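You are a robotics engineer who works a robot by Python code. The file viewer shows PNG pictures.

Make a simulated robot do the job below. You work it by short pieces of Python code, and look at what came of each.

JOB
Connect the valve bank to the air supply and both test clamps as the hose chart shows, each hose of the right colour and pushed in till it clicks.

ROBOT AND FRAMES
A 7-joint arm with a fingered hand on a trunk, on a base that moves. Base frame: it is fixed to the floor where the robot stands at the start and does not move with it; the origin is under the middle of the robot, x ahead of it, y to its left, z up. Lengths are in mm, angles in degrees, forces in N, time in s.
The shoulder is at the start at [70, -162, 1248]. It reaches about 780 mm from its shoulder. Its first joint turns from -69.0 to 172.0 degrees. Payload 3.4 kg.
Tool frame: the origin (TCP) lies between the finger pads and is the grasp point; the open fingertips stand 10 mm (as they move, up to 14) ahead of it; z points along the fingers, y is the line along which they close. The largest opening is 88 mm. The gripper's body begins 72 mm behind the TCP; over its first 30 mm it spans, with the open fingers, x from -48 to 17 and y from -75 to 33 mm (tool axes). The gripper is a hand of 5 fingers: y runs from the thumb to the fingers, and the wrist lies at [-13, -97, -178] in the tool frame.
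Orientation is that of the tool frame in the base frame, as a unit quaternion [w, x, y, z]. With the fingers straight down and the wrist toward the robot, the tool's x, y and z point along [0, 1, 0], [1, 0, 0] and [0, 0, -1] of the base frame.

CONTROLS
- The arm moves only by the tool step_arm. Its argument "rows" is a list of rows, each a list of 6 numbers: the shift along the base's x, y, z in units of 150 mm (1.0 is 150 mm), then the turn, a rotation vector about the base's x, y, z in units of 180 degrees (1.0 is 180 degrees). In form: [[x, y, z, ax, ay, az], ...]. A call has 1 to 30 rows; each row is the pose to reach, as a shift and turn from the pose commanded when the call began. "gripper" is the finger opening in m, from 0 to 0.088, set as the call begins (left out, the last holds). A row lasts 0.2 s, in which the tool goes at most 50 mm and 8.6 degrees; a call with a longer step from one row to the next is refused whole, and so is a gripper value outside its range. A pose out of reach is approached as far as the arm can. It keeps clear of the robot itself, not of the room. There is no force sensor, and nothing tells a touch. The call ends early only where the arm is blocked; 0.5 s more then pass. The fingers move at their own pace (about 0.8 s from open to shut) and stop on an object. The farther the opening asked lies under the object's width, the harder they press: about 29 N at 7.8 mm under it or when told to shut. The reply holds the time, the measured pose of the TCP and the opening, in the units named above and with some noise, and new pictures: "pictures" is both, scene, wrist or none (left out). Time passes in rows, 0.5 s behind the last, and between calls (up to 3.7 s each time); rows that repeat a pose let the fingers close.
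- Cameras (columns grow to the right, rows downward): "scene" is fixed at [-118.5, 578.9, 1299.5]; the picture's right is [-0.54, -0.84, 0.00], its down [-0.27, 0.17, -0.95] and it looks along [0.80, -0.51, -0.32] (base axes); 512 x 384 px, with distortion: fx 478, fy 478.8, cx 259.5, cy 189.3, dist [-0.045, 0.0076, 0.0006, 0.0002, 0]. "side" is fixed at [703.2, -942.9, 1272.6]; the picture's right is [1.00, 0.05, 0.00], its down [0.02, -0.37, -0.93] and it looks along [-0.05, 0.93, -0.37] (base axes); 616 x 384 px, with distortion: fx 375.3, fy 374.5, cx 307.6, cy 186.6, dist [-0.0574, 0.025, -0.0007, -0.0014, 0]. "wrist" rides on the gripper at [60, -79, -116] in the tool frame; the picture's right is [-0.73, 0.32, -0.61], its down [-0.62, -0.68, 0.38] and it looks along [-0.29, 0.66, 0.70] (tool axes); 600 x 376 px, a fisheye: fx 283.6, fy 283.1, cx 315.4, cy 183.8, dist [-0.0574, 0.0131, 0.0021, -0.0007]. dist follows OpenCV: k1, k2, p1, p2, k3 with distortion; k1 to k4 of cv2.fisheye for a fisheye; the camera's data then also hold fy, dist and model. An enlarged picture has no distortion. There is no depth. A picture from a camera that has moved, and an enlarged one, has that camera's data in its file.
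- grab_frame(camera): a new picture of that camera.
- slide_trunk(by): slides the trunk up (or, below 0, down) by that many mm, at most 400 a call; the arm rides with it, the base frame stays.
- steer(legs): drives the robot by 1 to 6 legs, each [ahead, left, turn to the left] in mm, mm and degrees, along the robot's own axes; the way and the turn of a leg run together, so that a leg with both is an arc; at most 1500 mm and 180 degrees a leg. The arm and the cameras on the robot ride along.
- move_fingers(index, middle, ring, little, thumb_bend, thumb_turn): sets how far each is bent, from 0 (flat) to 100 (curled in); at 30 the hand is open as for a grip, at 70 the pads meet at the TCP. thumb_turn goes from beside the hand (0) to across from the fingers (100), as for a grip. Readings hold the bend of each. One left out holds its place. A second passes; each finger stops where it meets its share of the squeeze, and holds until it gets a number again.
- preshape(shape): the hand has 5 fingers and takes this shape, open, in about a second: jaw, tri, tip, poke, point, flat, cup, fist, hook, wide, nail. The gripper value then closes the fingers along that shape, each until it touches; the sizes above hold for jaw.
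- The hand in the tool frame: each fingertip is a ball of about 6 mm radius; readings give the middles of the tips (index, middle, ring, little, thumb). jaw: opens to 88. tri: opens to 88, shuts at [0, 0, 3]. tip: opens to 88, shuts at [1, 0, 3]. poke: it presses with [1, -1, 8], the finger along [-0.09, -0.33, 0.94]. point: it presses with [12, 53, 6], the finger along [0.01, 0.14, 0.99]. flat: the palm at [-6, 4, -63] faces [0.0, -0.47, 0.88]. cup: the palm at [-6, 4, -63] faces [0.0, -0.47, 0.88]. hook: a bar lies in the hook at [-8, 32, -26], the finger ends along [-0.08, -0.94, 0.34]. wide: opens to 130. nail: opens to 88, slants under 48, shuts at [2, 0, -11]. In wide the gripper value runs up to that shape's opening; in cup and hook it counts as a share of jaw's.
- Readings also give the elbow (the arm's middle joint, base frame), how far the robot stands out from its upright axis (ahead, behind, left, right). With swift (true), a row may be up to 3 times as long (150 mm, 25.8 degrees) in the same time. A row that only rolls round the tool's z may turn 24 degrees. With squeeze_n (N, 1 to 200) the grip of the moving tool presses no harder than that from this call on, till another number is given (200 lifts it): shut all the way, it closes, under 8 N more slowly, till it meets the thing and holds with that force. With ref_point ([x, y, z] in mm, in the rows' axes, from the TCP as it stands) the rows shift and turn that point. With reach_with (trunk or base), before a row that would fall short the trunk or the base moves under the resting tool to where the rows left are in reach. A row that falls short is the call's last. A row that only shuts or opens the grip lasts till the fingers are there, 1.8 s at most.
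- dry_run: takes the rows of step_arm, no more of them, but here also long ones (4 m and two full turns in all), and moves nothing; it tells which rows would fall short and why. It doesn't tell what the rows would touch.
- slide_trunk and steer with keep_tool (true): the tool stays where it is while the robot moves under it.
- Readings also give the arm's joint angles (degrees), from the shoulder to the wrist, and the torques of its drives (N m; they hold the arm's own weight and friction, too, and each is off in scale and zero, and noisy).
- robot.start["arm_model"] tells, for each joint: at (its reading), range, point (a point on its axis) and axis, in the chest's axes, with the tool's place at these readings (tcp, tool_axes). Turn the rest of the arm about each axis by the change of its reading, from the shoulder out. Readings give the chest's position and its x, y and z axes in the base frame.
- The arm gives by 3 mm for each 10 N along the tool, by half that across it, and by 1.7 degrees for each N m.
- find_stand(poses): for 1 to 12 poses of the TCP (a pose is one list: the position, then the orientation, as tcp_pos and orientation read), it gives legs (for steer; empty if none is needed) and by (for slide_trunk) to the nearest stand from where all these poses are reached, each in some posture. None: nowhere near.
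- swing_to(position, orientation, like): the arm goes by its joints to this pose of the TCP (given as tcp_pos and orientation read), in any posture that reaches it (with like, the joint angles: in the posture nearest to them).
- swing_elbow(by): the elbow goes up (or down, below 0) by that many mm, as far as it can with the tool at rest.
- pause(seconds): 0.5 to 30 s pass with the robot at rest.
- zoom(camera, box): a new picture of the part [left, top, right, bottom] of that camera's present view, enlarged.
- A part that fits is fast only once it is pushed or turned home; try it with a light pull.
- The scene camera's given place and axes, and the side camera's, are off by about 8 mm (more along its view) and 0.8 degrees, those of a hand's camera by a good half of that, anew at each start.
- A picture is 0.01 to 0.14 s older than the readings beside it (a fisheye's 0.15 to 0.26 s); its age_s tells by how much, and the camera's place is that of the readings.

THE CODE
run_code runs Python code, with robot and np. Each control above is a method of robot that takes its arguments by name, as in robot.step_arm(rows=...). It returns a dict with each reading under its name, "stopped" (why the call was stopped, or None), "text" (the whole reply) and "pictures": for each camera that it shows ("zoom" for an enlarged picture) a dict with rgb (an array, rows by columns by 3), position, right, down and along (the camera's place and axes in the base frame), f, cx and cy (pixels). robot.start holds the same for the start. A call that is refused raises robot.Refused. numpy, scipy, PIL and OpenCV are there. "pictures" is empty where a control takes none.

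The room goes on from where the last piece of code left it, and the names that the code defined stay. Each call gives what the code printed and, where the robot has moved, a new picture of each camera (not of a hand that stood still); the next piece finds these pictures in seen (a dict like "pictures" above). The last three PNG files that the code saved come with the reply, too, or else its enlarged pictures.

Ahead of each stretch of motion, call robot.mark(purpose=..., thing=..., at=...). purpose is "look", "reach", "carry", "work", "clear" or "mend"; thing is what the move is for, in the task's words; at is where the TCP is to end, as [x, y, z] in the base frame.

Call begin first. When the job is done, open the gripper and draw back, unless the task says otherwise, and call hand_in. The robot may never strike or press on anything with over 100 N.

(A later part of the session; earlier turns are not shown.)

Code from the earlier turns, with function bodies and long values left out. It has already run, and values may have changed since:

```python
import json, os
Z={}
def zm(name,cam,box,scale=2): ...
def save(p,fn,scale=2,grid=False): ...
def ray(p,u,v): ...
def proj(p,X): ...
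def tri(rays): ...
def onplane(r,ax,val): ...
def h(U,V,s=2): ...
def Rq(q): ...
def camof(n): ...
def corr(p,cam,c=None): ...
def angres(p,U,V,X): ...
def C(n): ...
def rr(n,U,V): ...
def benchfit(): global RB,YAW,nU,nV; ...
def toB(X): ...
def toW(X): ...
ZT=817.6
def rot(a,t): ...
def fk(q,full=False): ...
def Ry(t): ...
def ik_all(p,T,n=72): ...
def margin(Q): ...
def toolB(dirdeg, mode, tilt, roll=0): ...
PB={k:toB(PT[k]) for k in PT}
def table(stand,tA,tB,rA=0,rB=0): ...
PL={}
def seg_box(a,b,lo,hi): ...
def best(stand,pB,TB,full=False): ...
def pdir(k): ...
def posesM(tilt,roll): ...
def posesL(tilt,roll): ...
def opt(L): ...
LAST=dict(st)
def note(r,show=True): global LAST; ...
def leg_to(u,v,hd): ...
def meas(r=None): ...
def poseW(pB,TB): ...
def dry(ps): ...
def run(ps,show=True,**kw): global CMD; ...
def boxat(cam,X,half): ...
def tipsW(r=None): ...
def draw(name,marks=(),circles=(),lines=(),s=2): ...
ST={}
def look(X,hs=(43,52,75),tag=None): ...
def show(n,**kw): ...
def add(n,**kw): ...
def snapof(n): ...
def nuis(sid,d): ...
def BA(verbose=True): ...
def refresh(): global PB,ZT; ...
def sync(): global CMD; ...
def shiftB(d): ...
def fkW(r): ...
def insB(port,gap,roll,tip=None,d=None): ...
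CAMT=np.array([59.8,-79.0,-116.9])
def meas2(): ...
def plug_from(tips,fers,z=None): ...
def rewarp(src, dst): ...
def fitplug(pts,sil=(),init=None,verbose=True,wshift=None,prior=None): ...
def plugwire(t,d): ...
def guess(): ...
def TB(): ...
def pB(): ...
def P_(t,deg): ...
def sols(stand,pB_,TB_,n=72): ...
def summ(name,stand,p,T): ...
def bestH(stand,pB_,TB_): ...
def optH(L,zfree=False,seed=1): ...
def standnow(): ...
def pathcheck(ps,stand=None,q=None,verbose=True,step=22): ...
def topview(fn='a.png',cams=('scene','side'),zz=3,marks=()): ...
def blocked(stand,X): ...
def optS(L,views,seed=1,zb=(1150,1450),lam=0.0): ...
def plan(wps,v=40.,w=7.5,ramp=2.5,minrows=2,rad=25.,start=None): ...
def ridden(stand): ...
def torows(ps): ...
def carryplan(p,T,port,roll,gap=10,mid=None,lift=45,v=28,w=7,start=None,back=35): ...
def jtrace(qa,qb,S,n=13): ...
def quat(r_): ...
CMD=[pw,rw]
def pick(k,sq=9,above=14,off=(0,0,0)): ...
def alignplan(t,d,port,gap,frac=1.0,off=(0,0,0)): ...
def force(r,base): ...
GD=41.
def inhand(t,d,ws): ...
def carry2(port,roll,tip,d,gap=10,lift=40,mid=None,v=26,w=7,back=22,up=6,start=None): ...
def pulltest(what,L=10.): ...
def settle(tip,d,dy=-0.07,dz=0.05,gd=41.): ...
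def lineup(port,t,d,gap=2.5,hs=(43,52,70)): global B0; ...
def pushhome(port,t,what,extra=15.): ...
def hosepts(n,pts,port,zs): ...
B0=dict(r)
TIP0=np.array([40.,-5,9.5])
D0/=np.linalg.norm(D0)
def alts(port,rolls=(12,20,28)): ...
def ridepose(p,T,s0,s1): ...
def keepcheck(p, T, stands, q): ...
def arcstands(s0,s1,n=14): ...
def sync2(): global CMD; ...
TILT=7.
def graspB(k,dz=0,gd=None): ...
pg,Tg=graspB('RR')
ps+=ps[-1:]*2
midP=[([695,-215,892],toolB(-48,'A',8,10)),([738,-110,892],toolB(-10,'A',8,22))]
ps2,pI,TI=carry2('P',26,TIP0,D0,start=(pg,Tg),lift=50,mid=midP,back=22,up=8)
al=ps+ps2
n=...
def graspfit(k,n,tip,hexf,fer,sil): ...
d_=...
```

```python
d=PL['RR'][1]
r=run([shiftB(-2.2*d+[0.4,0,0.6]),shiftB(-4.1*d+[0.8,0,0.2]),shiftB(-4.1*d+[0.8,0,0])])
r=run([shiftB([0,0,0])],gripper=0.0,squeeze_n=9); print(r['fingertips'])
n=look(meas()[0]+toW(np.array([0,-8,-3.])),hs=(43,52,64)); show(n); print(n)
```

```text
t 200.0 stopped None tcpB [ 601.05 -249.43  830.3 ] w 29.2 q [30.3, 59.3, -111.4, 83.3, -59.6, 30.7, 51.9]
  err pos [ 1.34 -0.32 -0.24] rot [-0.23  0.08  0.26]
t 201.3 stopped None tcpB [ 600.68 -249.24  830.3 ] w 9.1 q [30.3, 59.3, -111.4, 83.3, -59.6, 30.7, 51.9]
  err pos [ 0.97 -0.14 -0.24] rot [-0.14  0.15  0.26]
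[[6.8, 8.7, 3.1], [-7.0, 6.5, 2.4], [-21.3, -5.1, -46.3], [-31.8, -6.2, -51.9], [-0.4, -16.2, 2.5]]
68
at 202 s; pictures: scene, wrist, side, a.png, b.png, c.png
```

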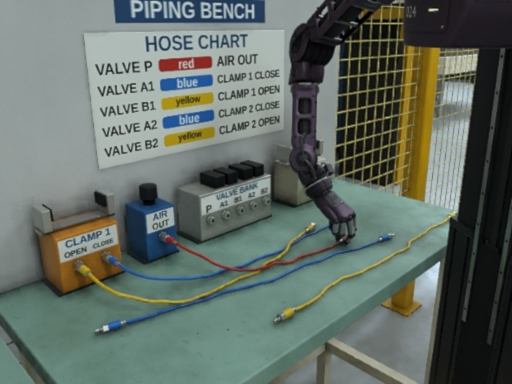

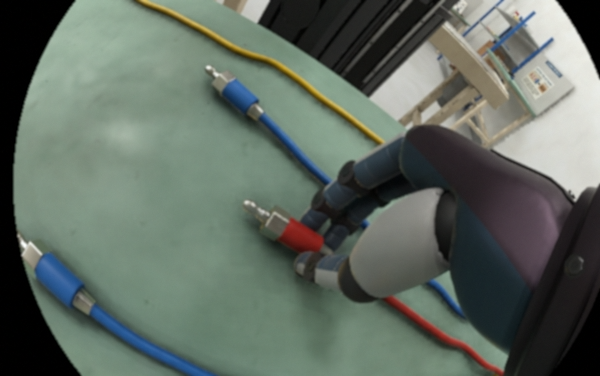

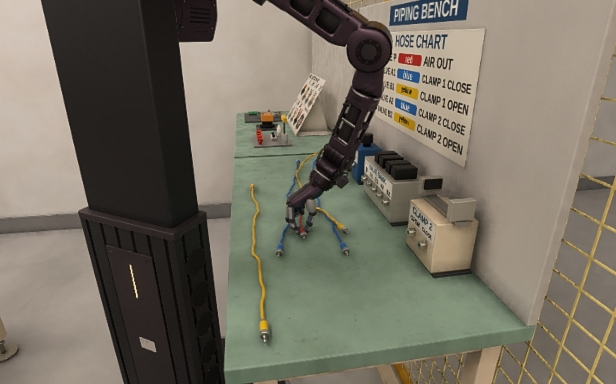

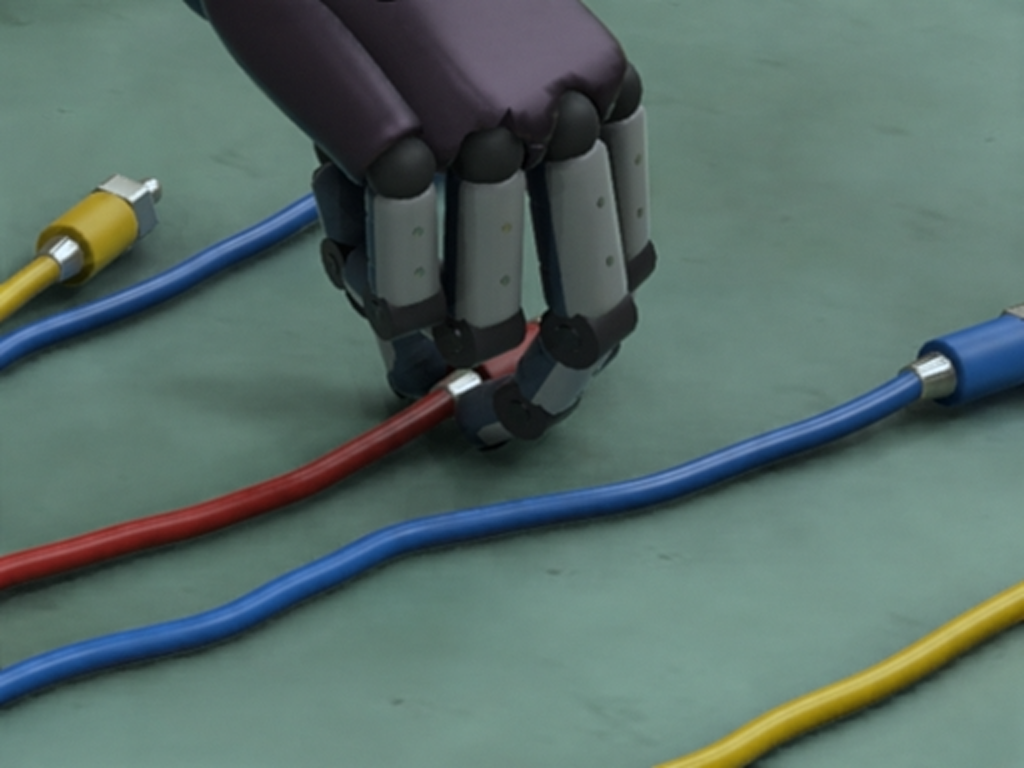

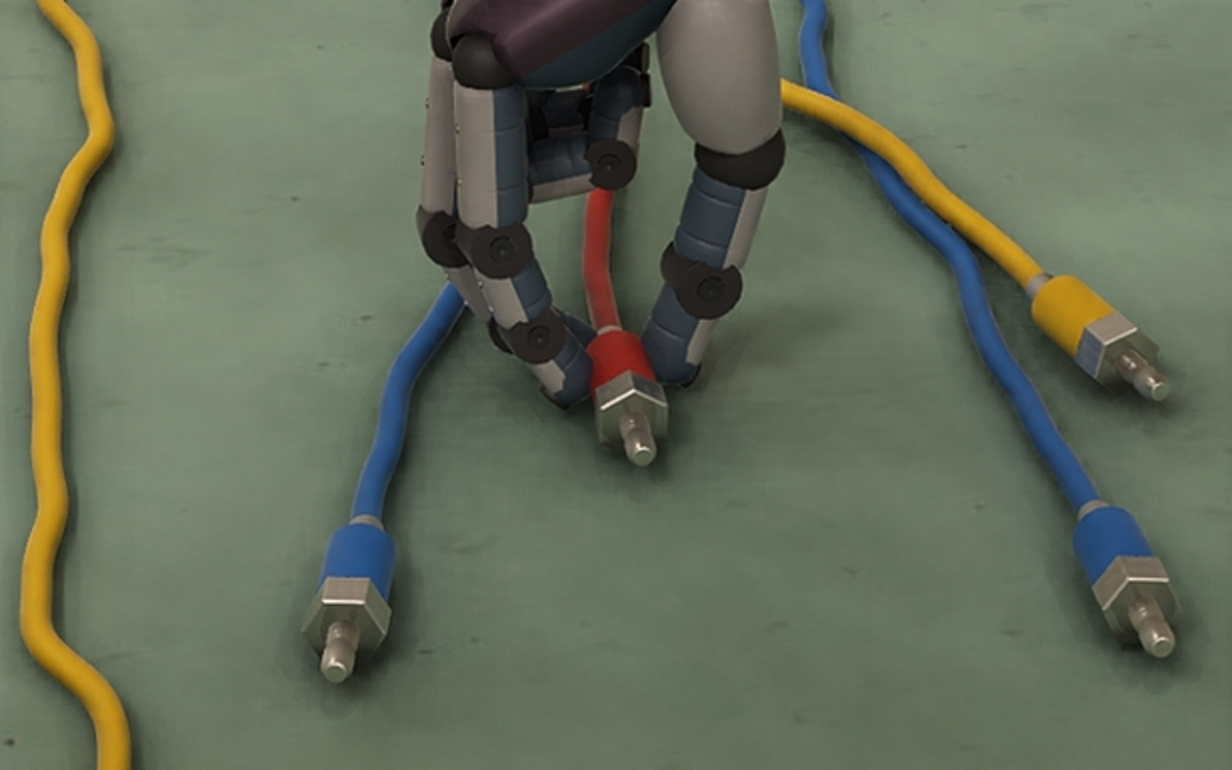

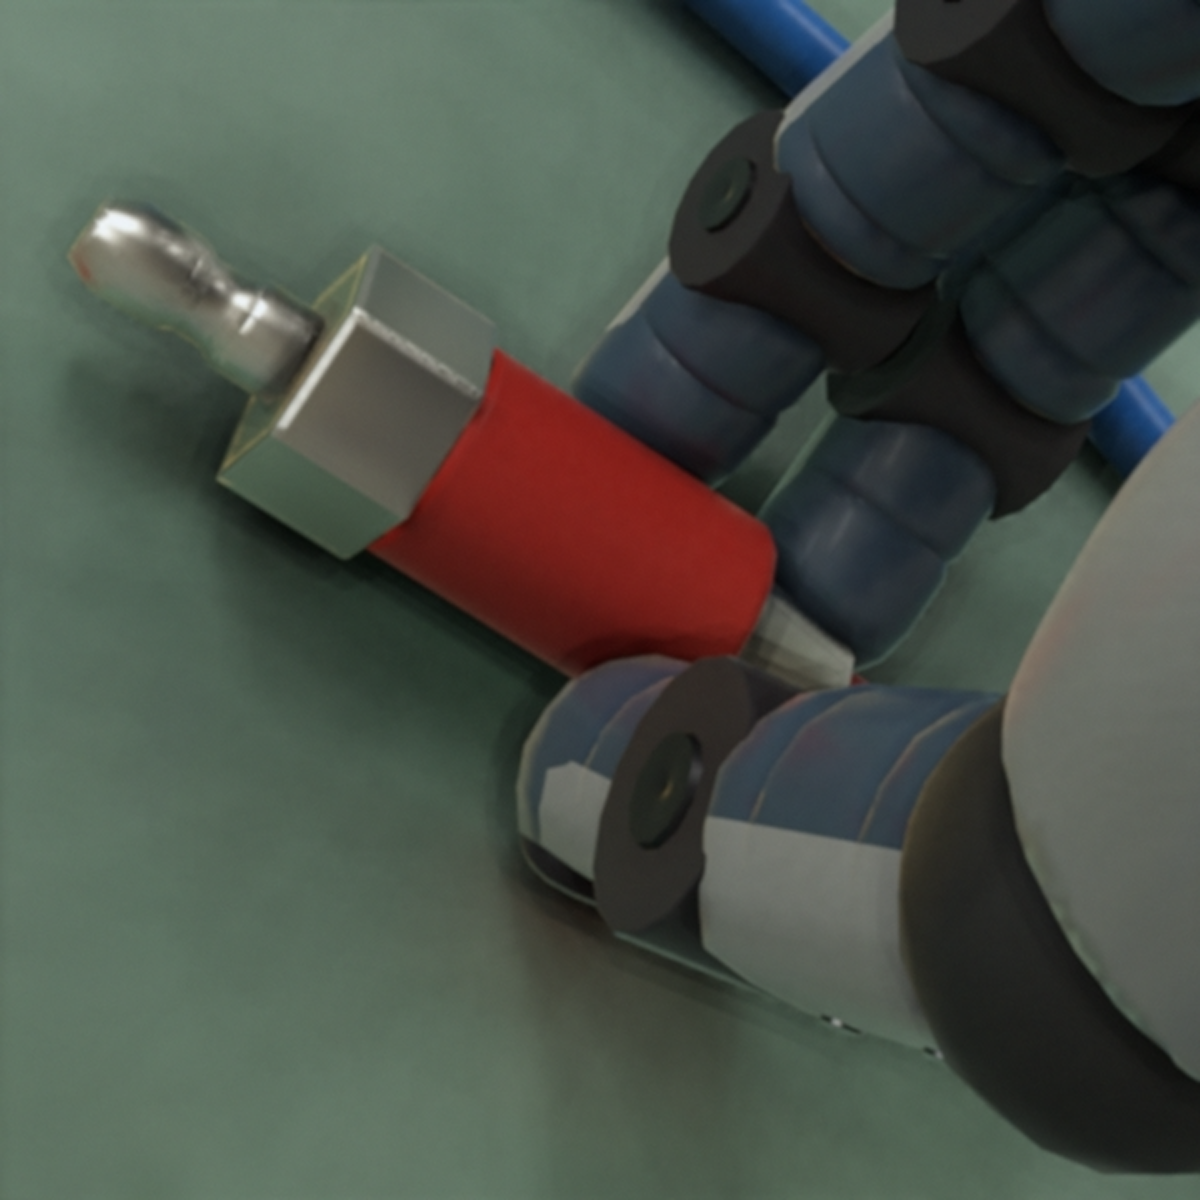

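```python
TIP0=np.array([41.3,-3.5,7.3]); D0=np.array([.99,-.05,.12]); D0/=np.linalg.norm(D0)
ps,pI,TI=carry2('P',26,TIP0,D0,lift=50,mid=midP,back=22,up=8,v=24); print(pI,len(ps)); d_=dry(ps); pathcheck(ps)
if 'every row is in reach' in d_['text']:
    robot.mark(purpose='carry',thing='red hose plug to VALVE P',at=[float(x) for x in toW(pI)])
    r=run(ps); print(r['fingertips'],r['joint torques'])
    n=look(meas()[0]+toW(np.array([25,0,0.])),hs=(43,52,70)); show(n,marks=[toW(PB['P'])]); print(n)
```

```text
[764.31 -46.28 877.71] 23
dry 23 every row is in reach
fingertips at the last pose, as now bent (base frame): [[765.0, 116.0, 872.0], [750.0, 117.0, 872.0], [733.0, 100.0, 927.0], [724.0, 97.0, 930.0], [754.0, 134.0, 881.0]]
path margin 26.0
t 208.1 stopped None tcpB [764.34 -46.69 878.7 ] w 6.0 q [60.5, 48.7, -121.5, 83.8, -113.1, 48.8, 26.5]
  err pos [ 0.04 -0.41  0.99] rot [ 0.06  0.03 -0.01]
[[8.8, 9.0, 3.0], [-6.2, 5.4, 3.8], [-21.1, -3.7, -55.3], [-30.7, -4.2, -59.5], [-0.4, -11.9, 2.1]] [10.28, 3.38, 3.51, 0.82, -0.03, -0.01, -0.03]
69
at 208 s; pictures: scene, wrist, side, a.png, b.png, c.png
```

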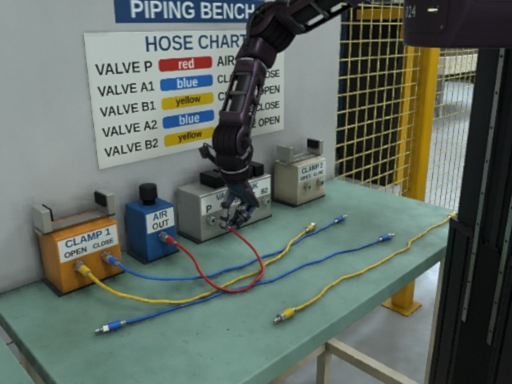

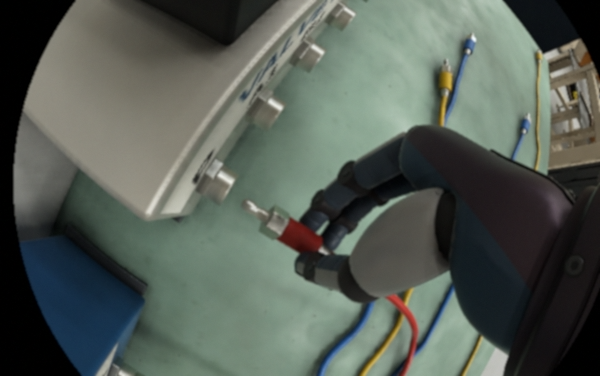

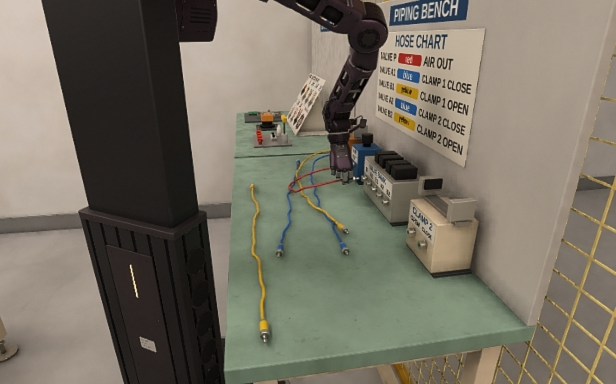

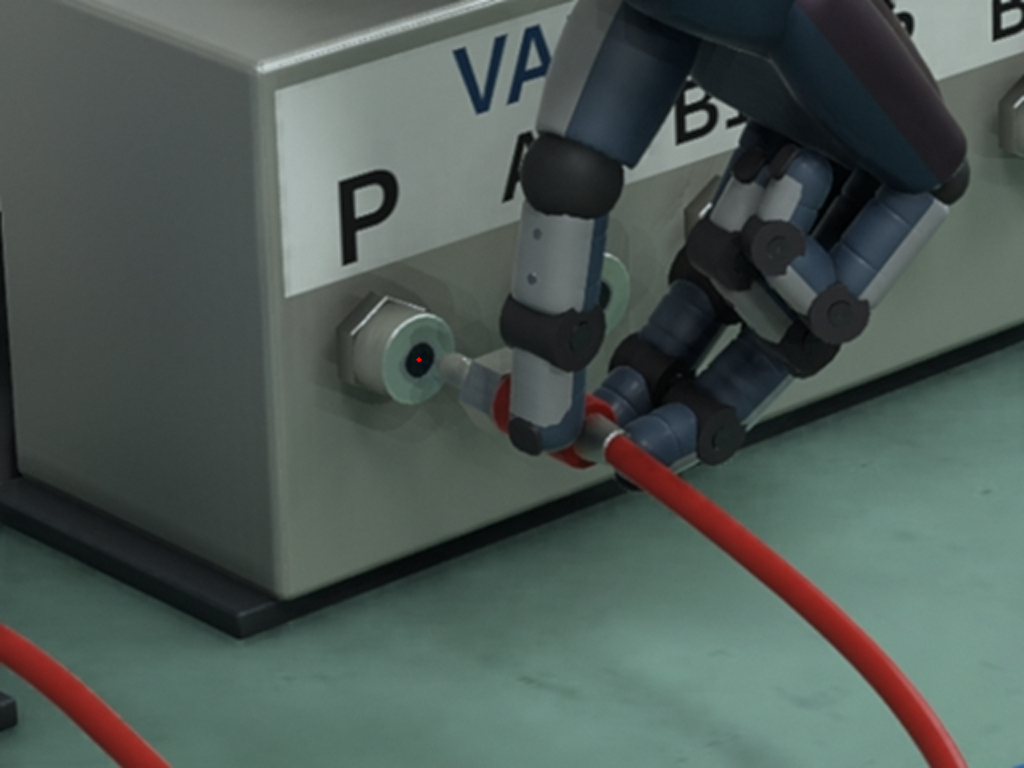

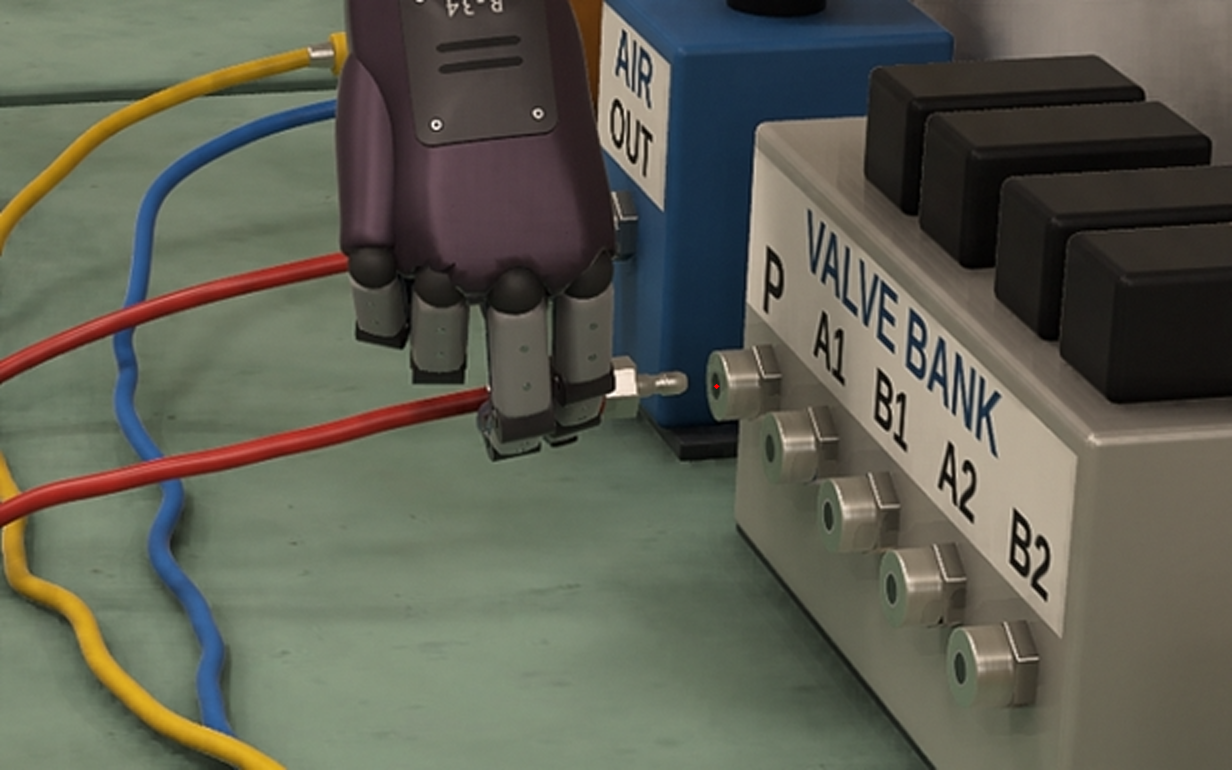

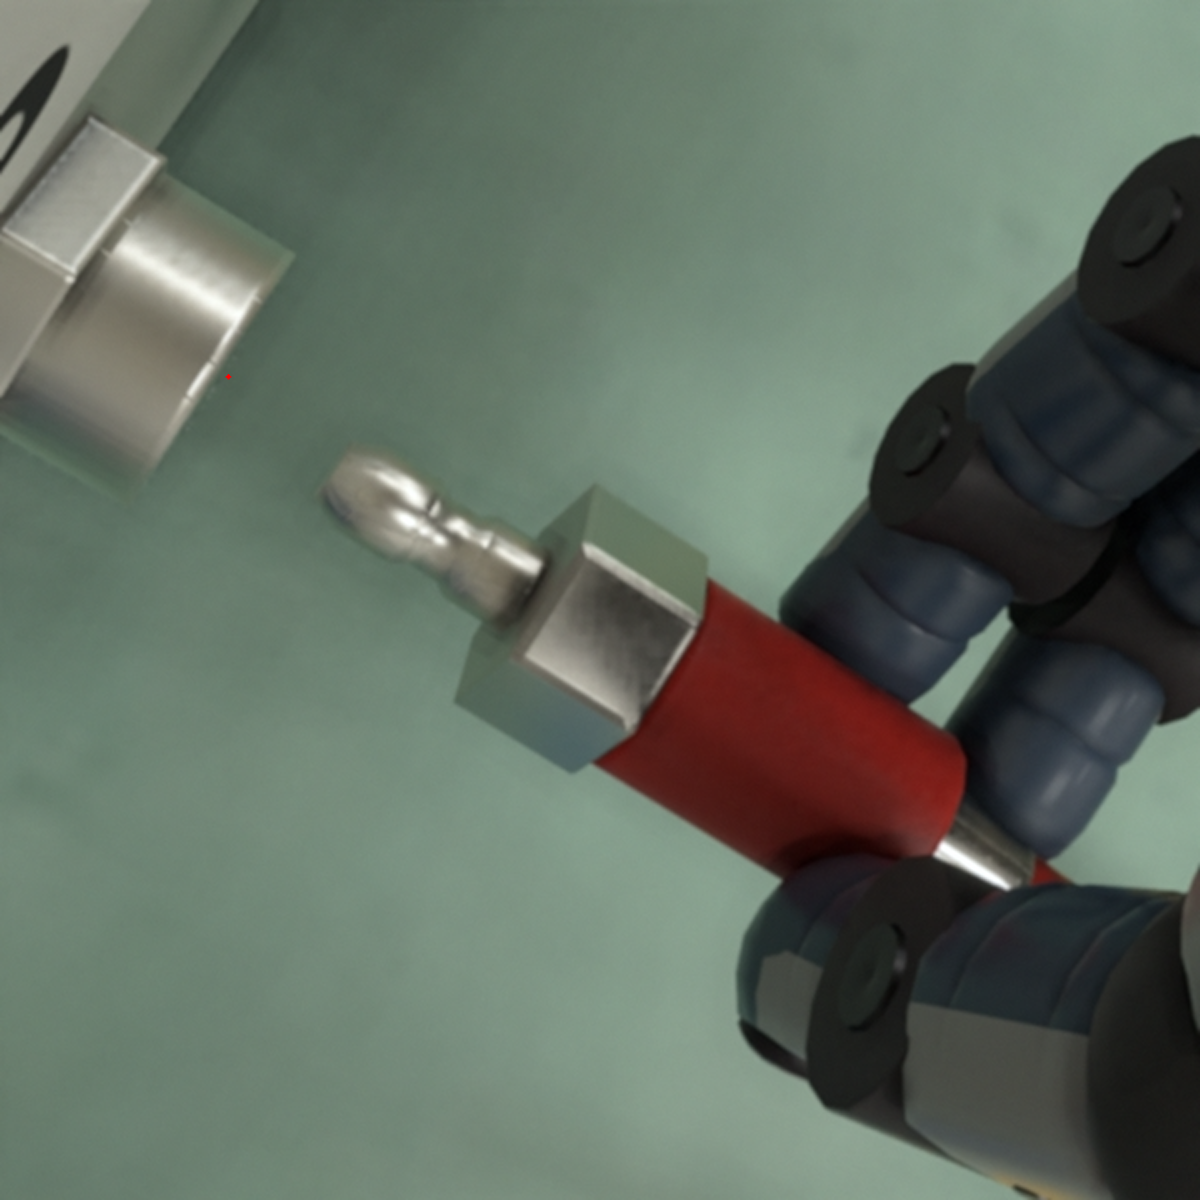

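```python
t,d,ws=fitplug([('w69',213,377,'P'),('w69',335,472,0),('w69',526,595,14),('c69',447,366,0),('c69',618,450,52),('s69',686,381,0),('s69',633,386,14)],
  sil=[('w69',740,598),('w69',930,720),('w69',620,778),('w69',760,866)],init=(PB['P']-[10,0,0],np.array([1.,0,0])))
TIPH,DH=inhand(t,d,ws); print(t-PB['P'],TIPH,DH,TIPH-41*DH)
lineup('P',t,d)
```

```text
tip [807.78 -43.37 877.74] yaw,pitch [-1.3   2.01] wshift [-0.35 -0.86  0.5 ] sd [0.18 0.23 0.24 0.34 0.53] maxres 1.8
[-8.53  0.65  1.47] [42.76 -4.85  7.62] [ 1.   -0.05  0.08] [ 1.93 -2.98  4.4 ]
[ 6.13 -1.63  0.05]
t 209.2 stopped None tcpB [770.63 -48.81 877.  ] w 6.0 q [60.5, 49.5, -121.1, 82.2, -109.5, 47.6, 20.4]
  err pos [ 0.2  -0.9  -0.76] rot [ 0.19 -0.09  0.19]
[[8.8, 9.0, 3.0], [-6.2, 5.4, 3.8], [-21.1, -3.7, -55.3], [-30.7, -4.2, -59.5], [-0.4, -11.9, 2.1]] [10.25, 3.64, 3.55, 0.45, 0.04, 0.0, -0.01]
70
at 209 s; pictures: scene, wrist, side, a.png, b.png, c.png
```

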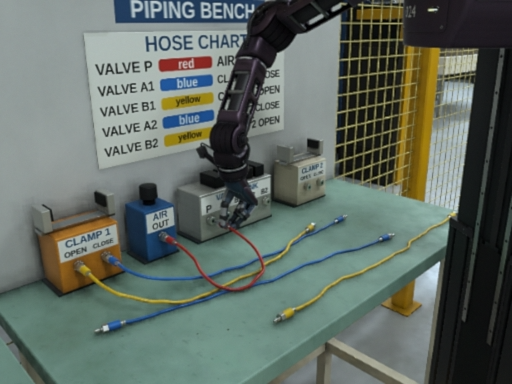

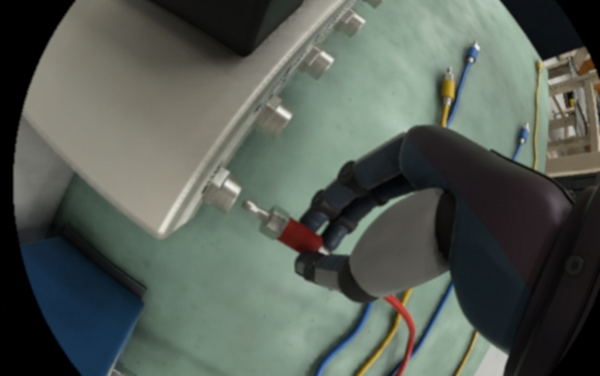

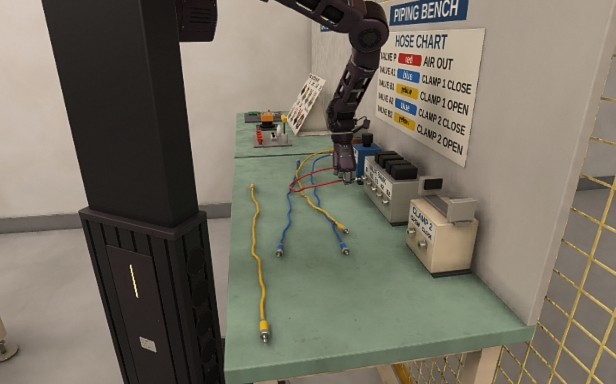

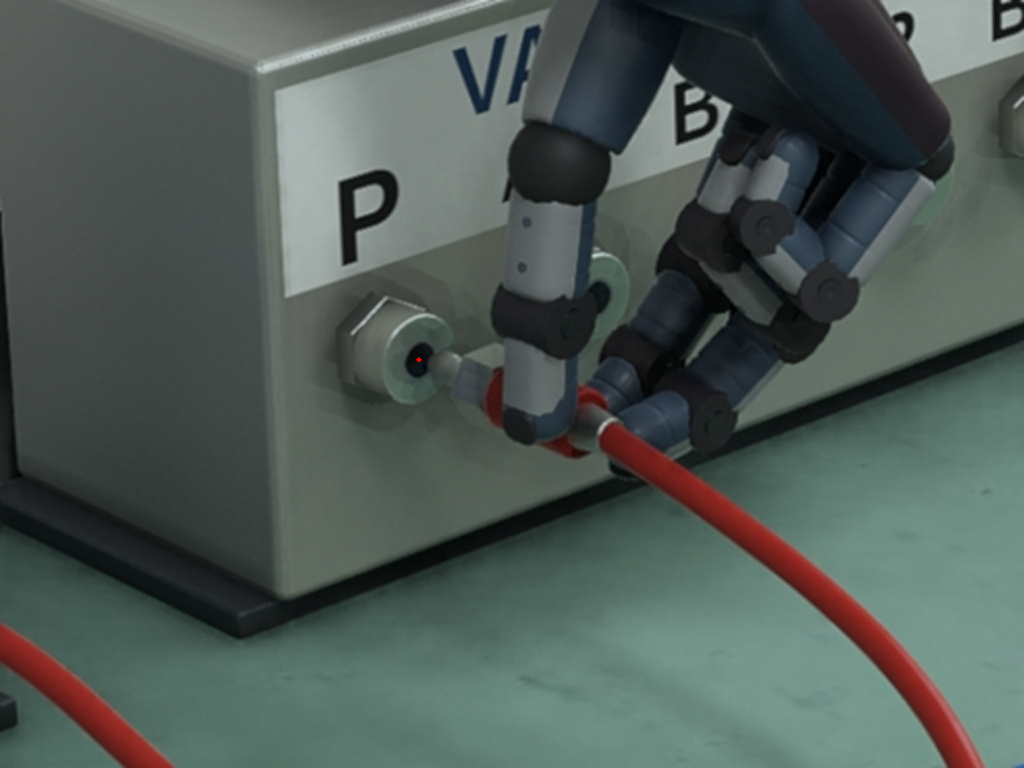

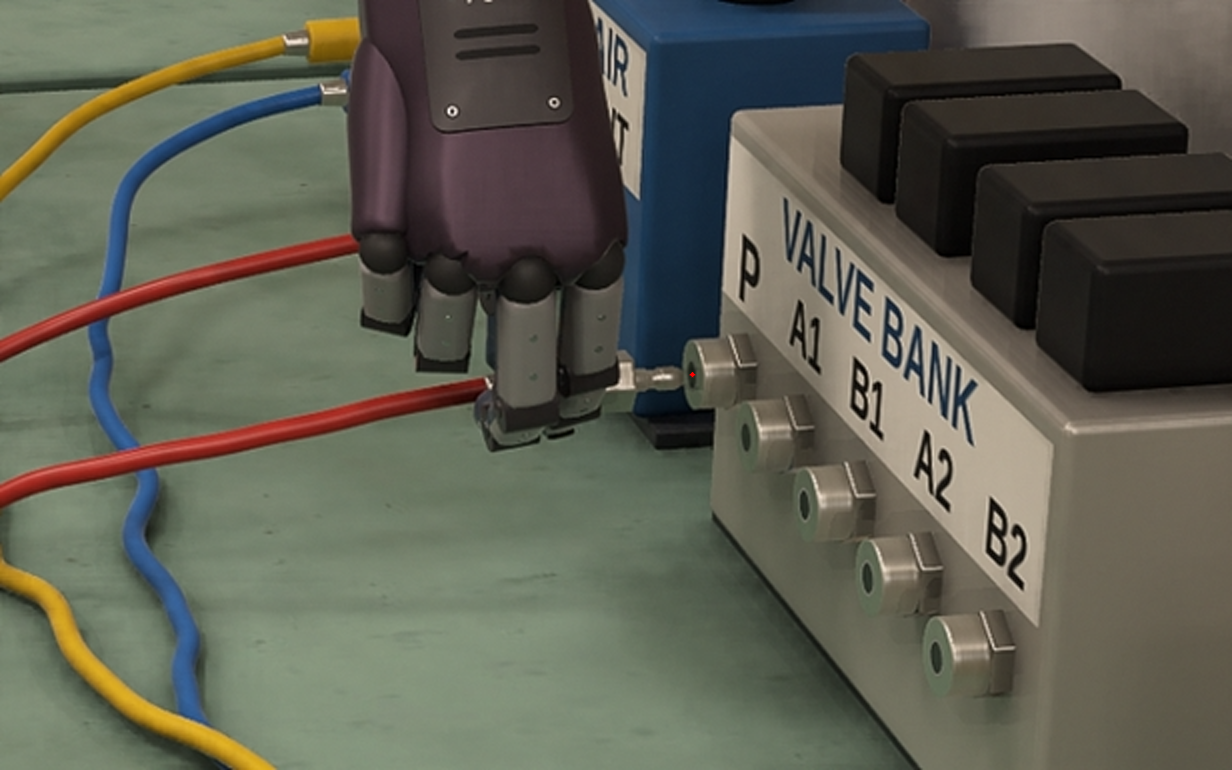

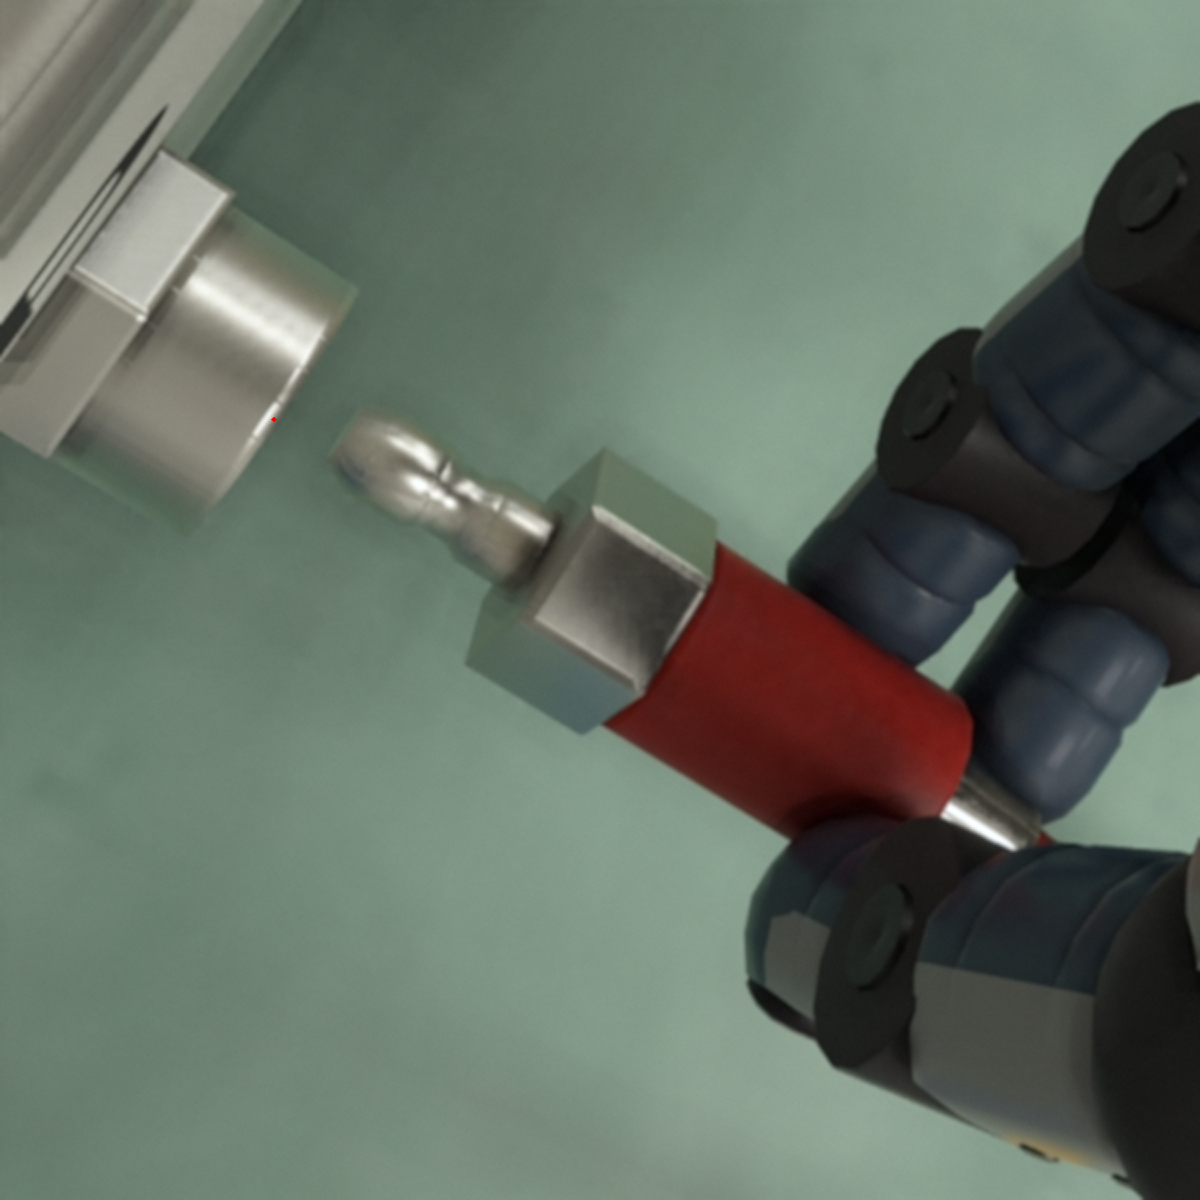

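```python
t,d,ws=fitplug([('w70',272,412,'P'),('w70',346,435,0),('w70',536,557,14),('c70',438,363,0),('c70',611,438,52),('s70',684,376,0),('s70',630,379,14),('s70',486,388,52)],
  sil=[('w70',750,563),('w70',940,685),('w70',630,741),('w70',770,828)],init=(PB['P']-[3,0,0],np.array([1.,0,0])))
e=t-PB['P']; print(e)
def pushhome(port,t,what,extra=15.,kz=-0.05):
    e=t-PB[port]; c=np.array([0,-e[1],-e[2]]); L=5-e[0]
    robot.mark(purpose='work',thing=what,at=[float(x) for x in CMD[0]+toW(np.array([14-e[0],0,0.]))])
    r=run([shiftB(c*k+[x*L,0,0]) for x,k in ((.06,0.7),(.2,1),(.48,1),(.76,1),(1,1))]); F=force(r,B0); print(r['fingertips'],r['joint torques'],F)
    if F[0]<5.5:
        r=run([shiftB(np.array([1,0,kz])*x*extra) for x in (.13,.33,.53,.73,.9,1,1,1)]); F=force(r,B0); print(r['fingertips'],r['joint torques'],F)
    n=look(meas()[0]+toW(np.array([15,0,0.])),hs=(43,52,70)); show(n); print(n)
if np.hypot(e[1],e[2])<2.2: pushhome('P',t,'red hose plug into VALVE P',extra=16.5)
```

```text
tip [812.98 -45.54 876.43] yaw,pitch [-0.15  0.2 ] wshift [0.41 0.16 0.41] sd [0.16 0.23 0.24 0.32 0.4 ] maxres 2.8
[-3.32 -1.52  0.15]
t 210.7 stopped None tcpB [776.51 -46.34 877.2 ] w 6.0 q [60.4, 49.2, -120.7, 80.1, -107.7, 47.3, 17.8]
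  err pos [-2.24  0.06 -0.41] rot [ 0.19 -0.09  0.19]
[[8.8, 9.0, 3.0], [-6.2, 5.4, 3.8], [-21.1, -3.7, -55.3], [-30.7, -4.2, -59.5], [-0.4, -11.9, 2.1]] [10.63, 3.88, 3.76, -0.54, -0.41, 0.04, 0.08] [2.98 0.75 3.43]
t 212.5 stopped None tcpB [788.23 -48.03 876.4 ] w 5.9 q [60.0, 49.3, -120.0, 76.9, -104.5, 46.7, 13.0]
  err pos [-7.03 -1.64 -0.38] rot [0.14 0.34 0.4 ]
[[8.2, 8.3, 4.1], [-6.8, 6.8, 3.6], [-21.1, -3.7, -55.3], [-30.7, -4.2, -59.5], [-2.9, -12.8, 1.8]] [15.23, 8.35, 4.34, -4.88, -1.98, 0.15, 0.39] [14.57  2.1   9.9 ]
71
at 213 s; pictures: scene, wrist, side, a.png, b.png, c.png
```

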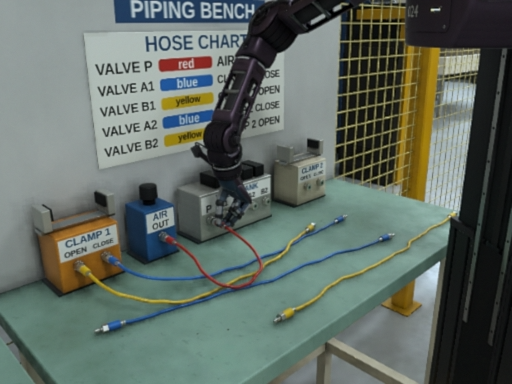

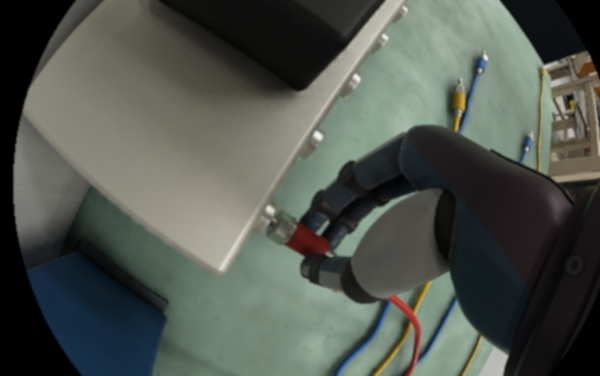

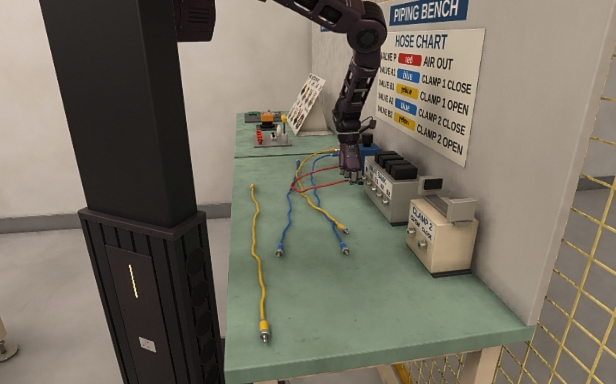

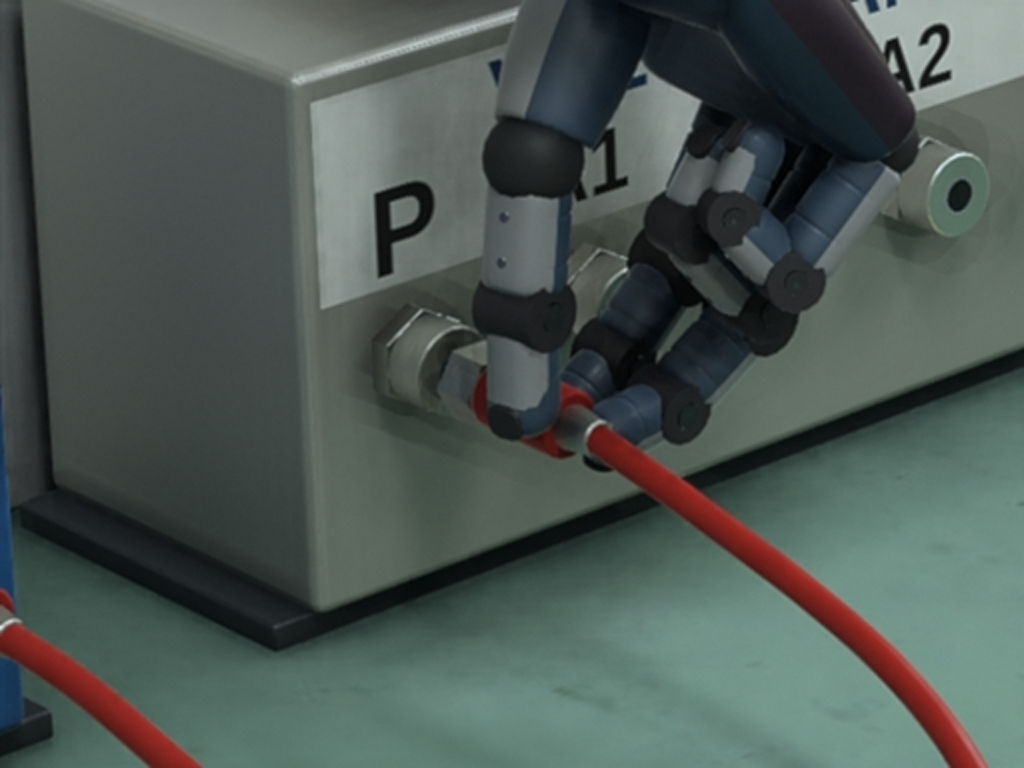

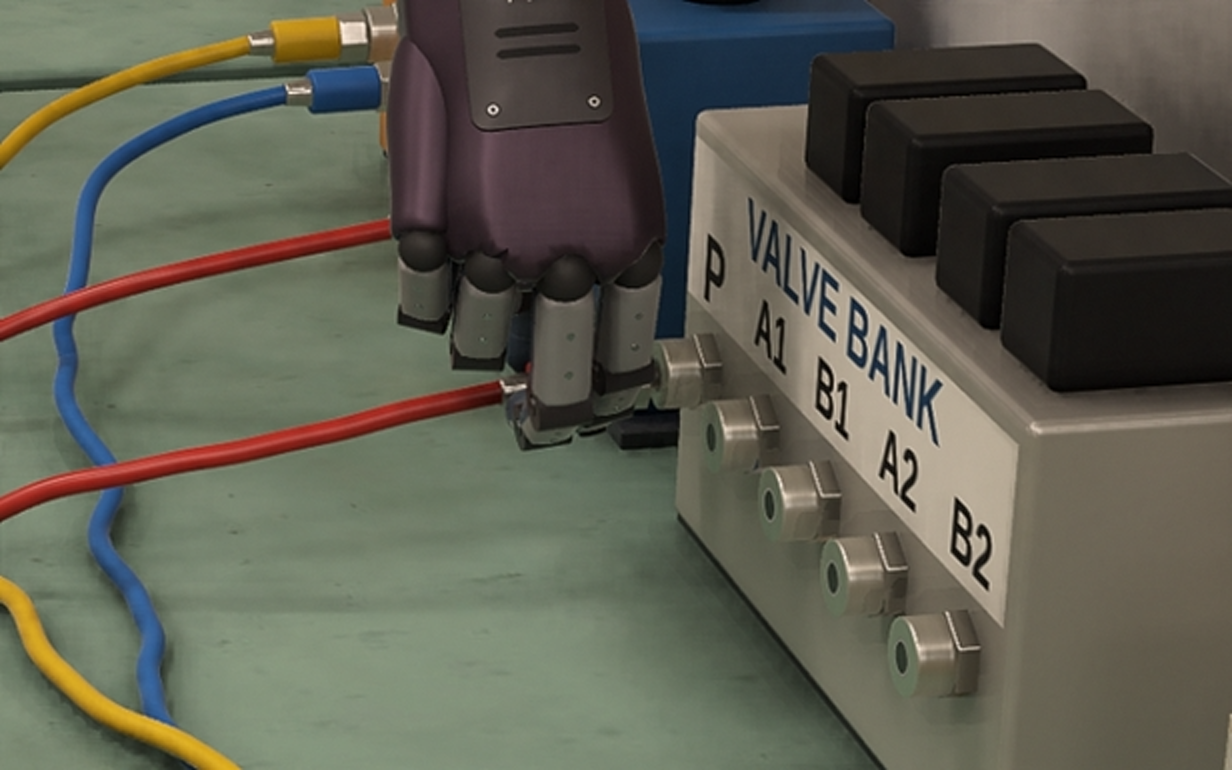

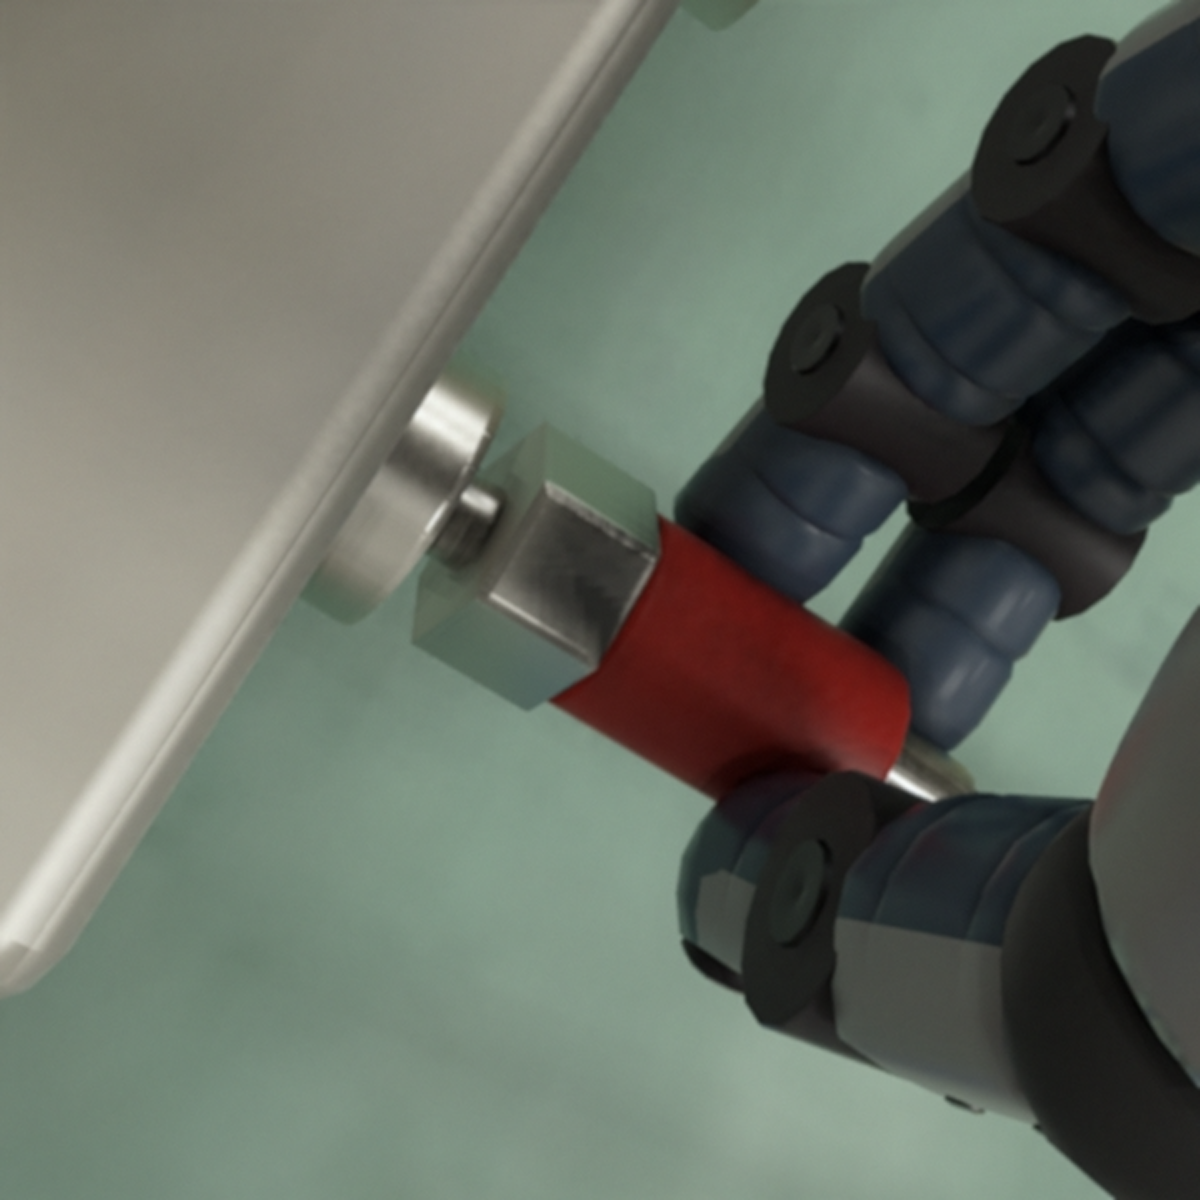

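```python
r=run([shiftB([x,0.1*x,0.1*x]) for x in (1.8,3.8,5,5,5)]); print(r['fingertips'],r['joint torques'],force(r,B0))
n=look(meas()[0]+toW(np.array([15,0,0.])),hs=(43,52,70)); show(n); print(n)
```

```text
t 213.6 stopped None tcpB [792.38 -47.32 877.8 ] w 5.9 q [60.0, 49.3, -119.8, 75.9, -103.6, 46.6, 11.6]
  err pos [-7.88 -1.43  0.52] rot [0.26 0.38 0.18]
[[8.2, 8.3, 4.1], [-6.8, 6.8, 3.6], [-21.1, -3.7, -55.3], [-30.7, -4.2, -59.5], [-2.9, -12.8, 1.8]] [15.63, 8.87, 4.23, -5.25, -2.18, 0.11, 0.41] [15.89  2.19 11.74]
72
at 214 s; pictures: scene, wrist, side, a.png, b.png, c.png
```

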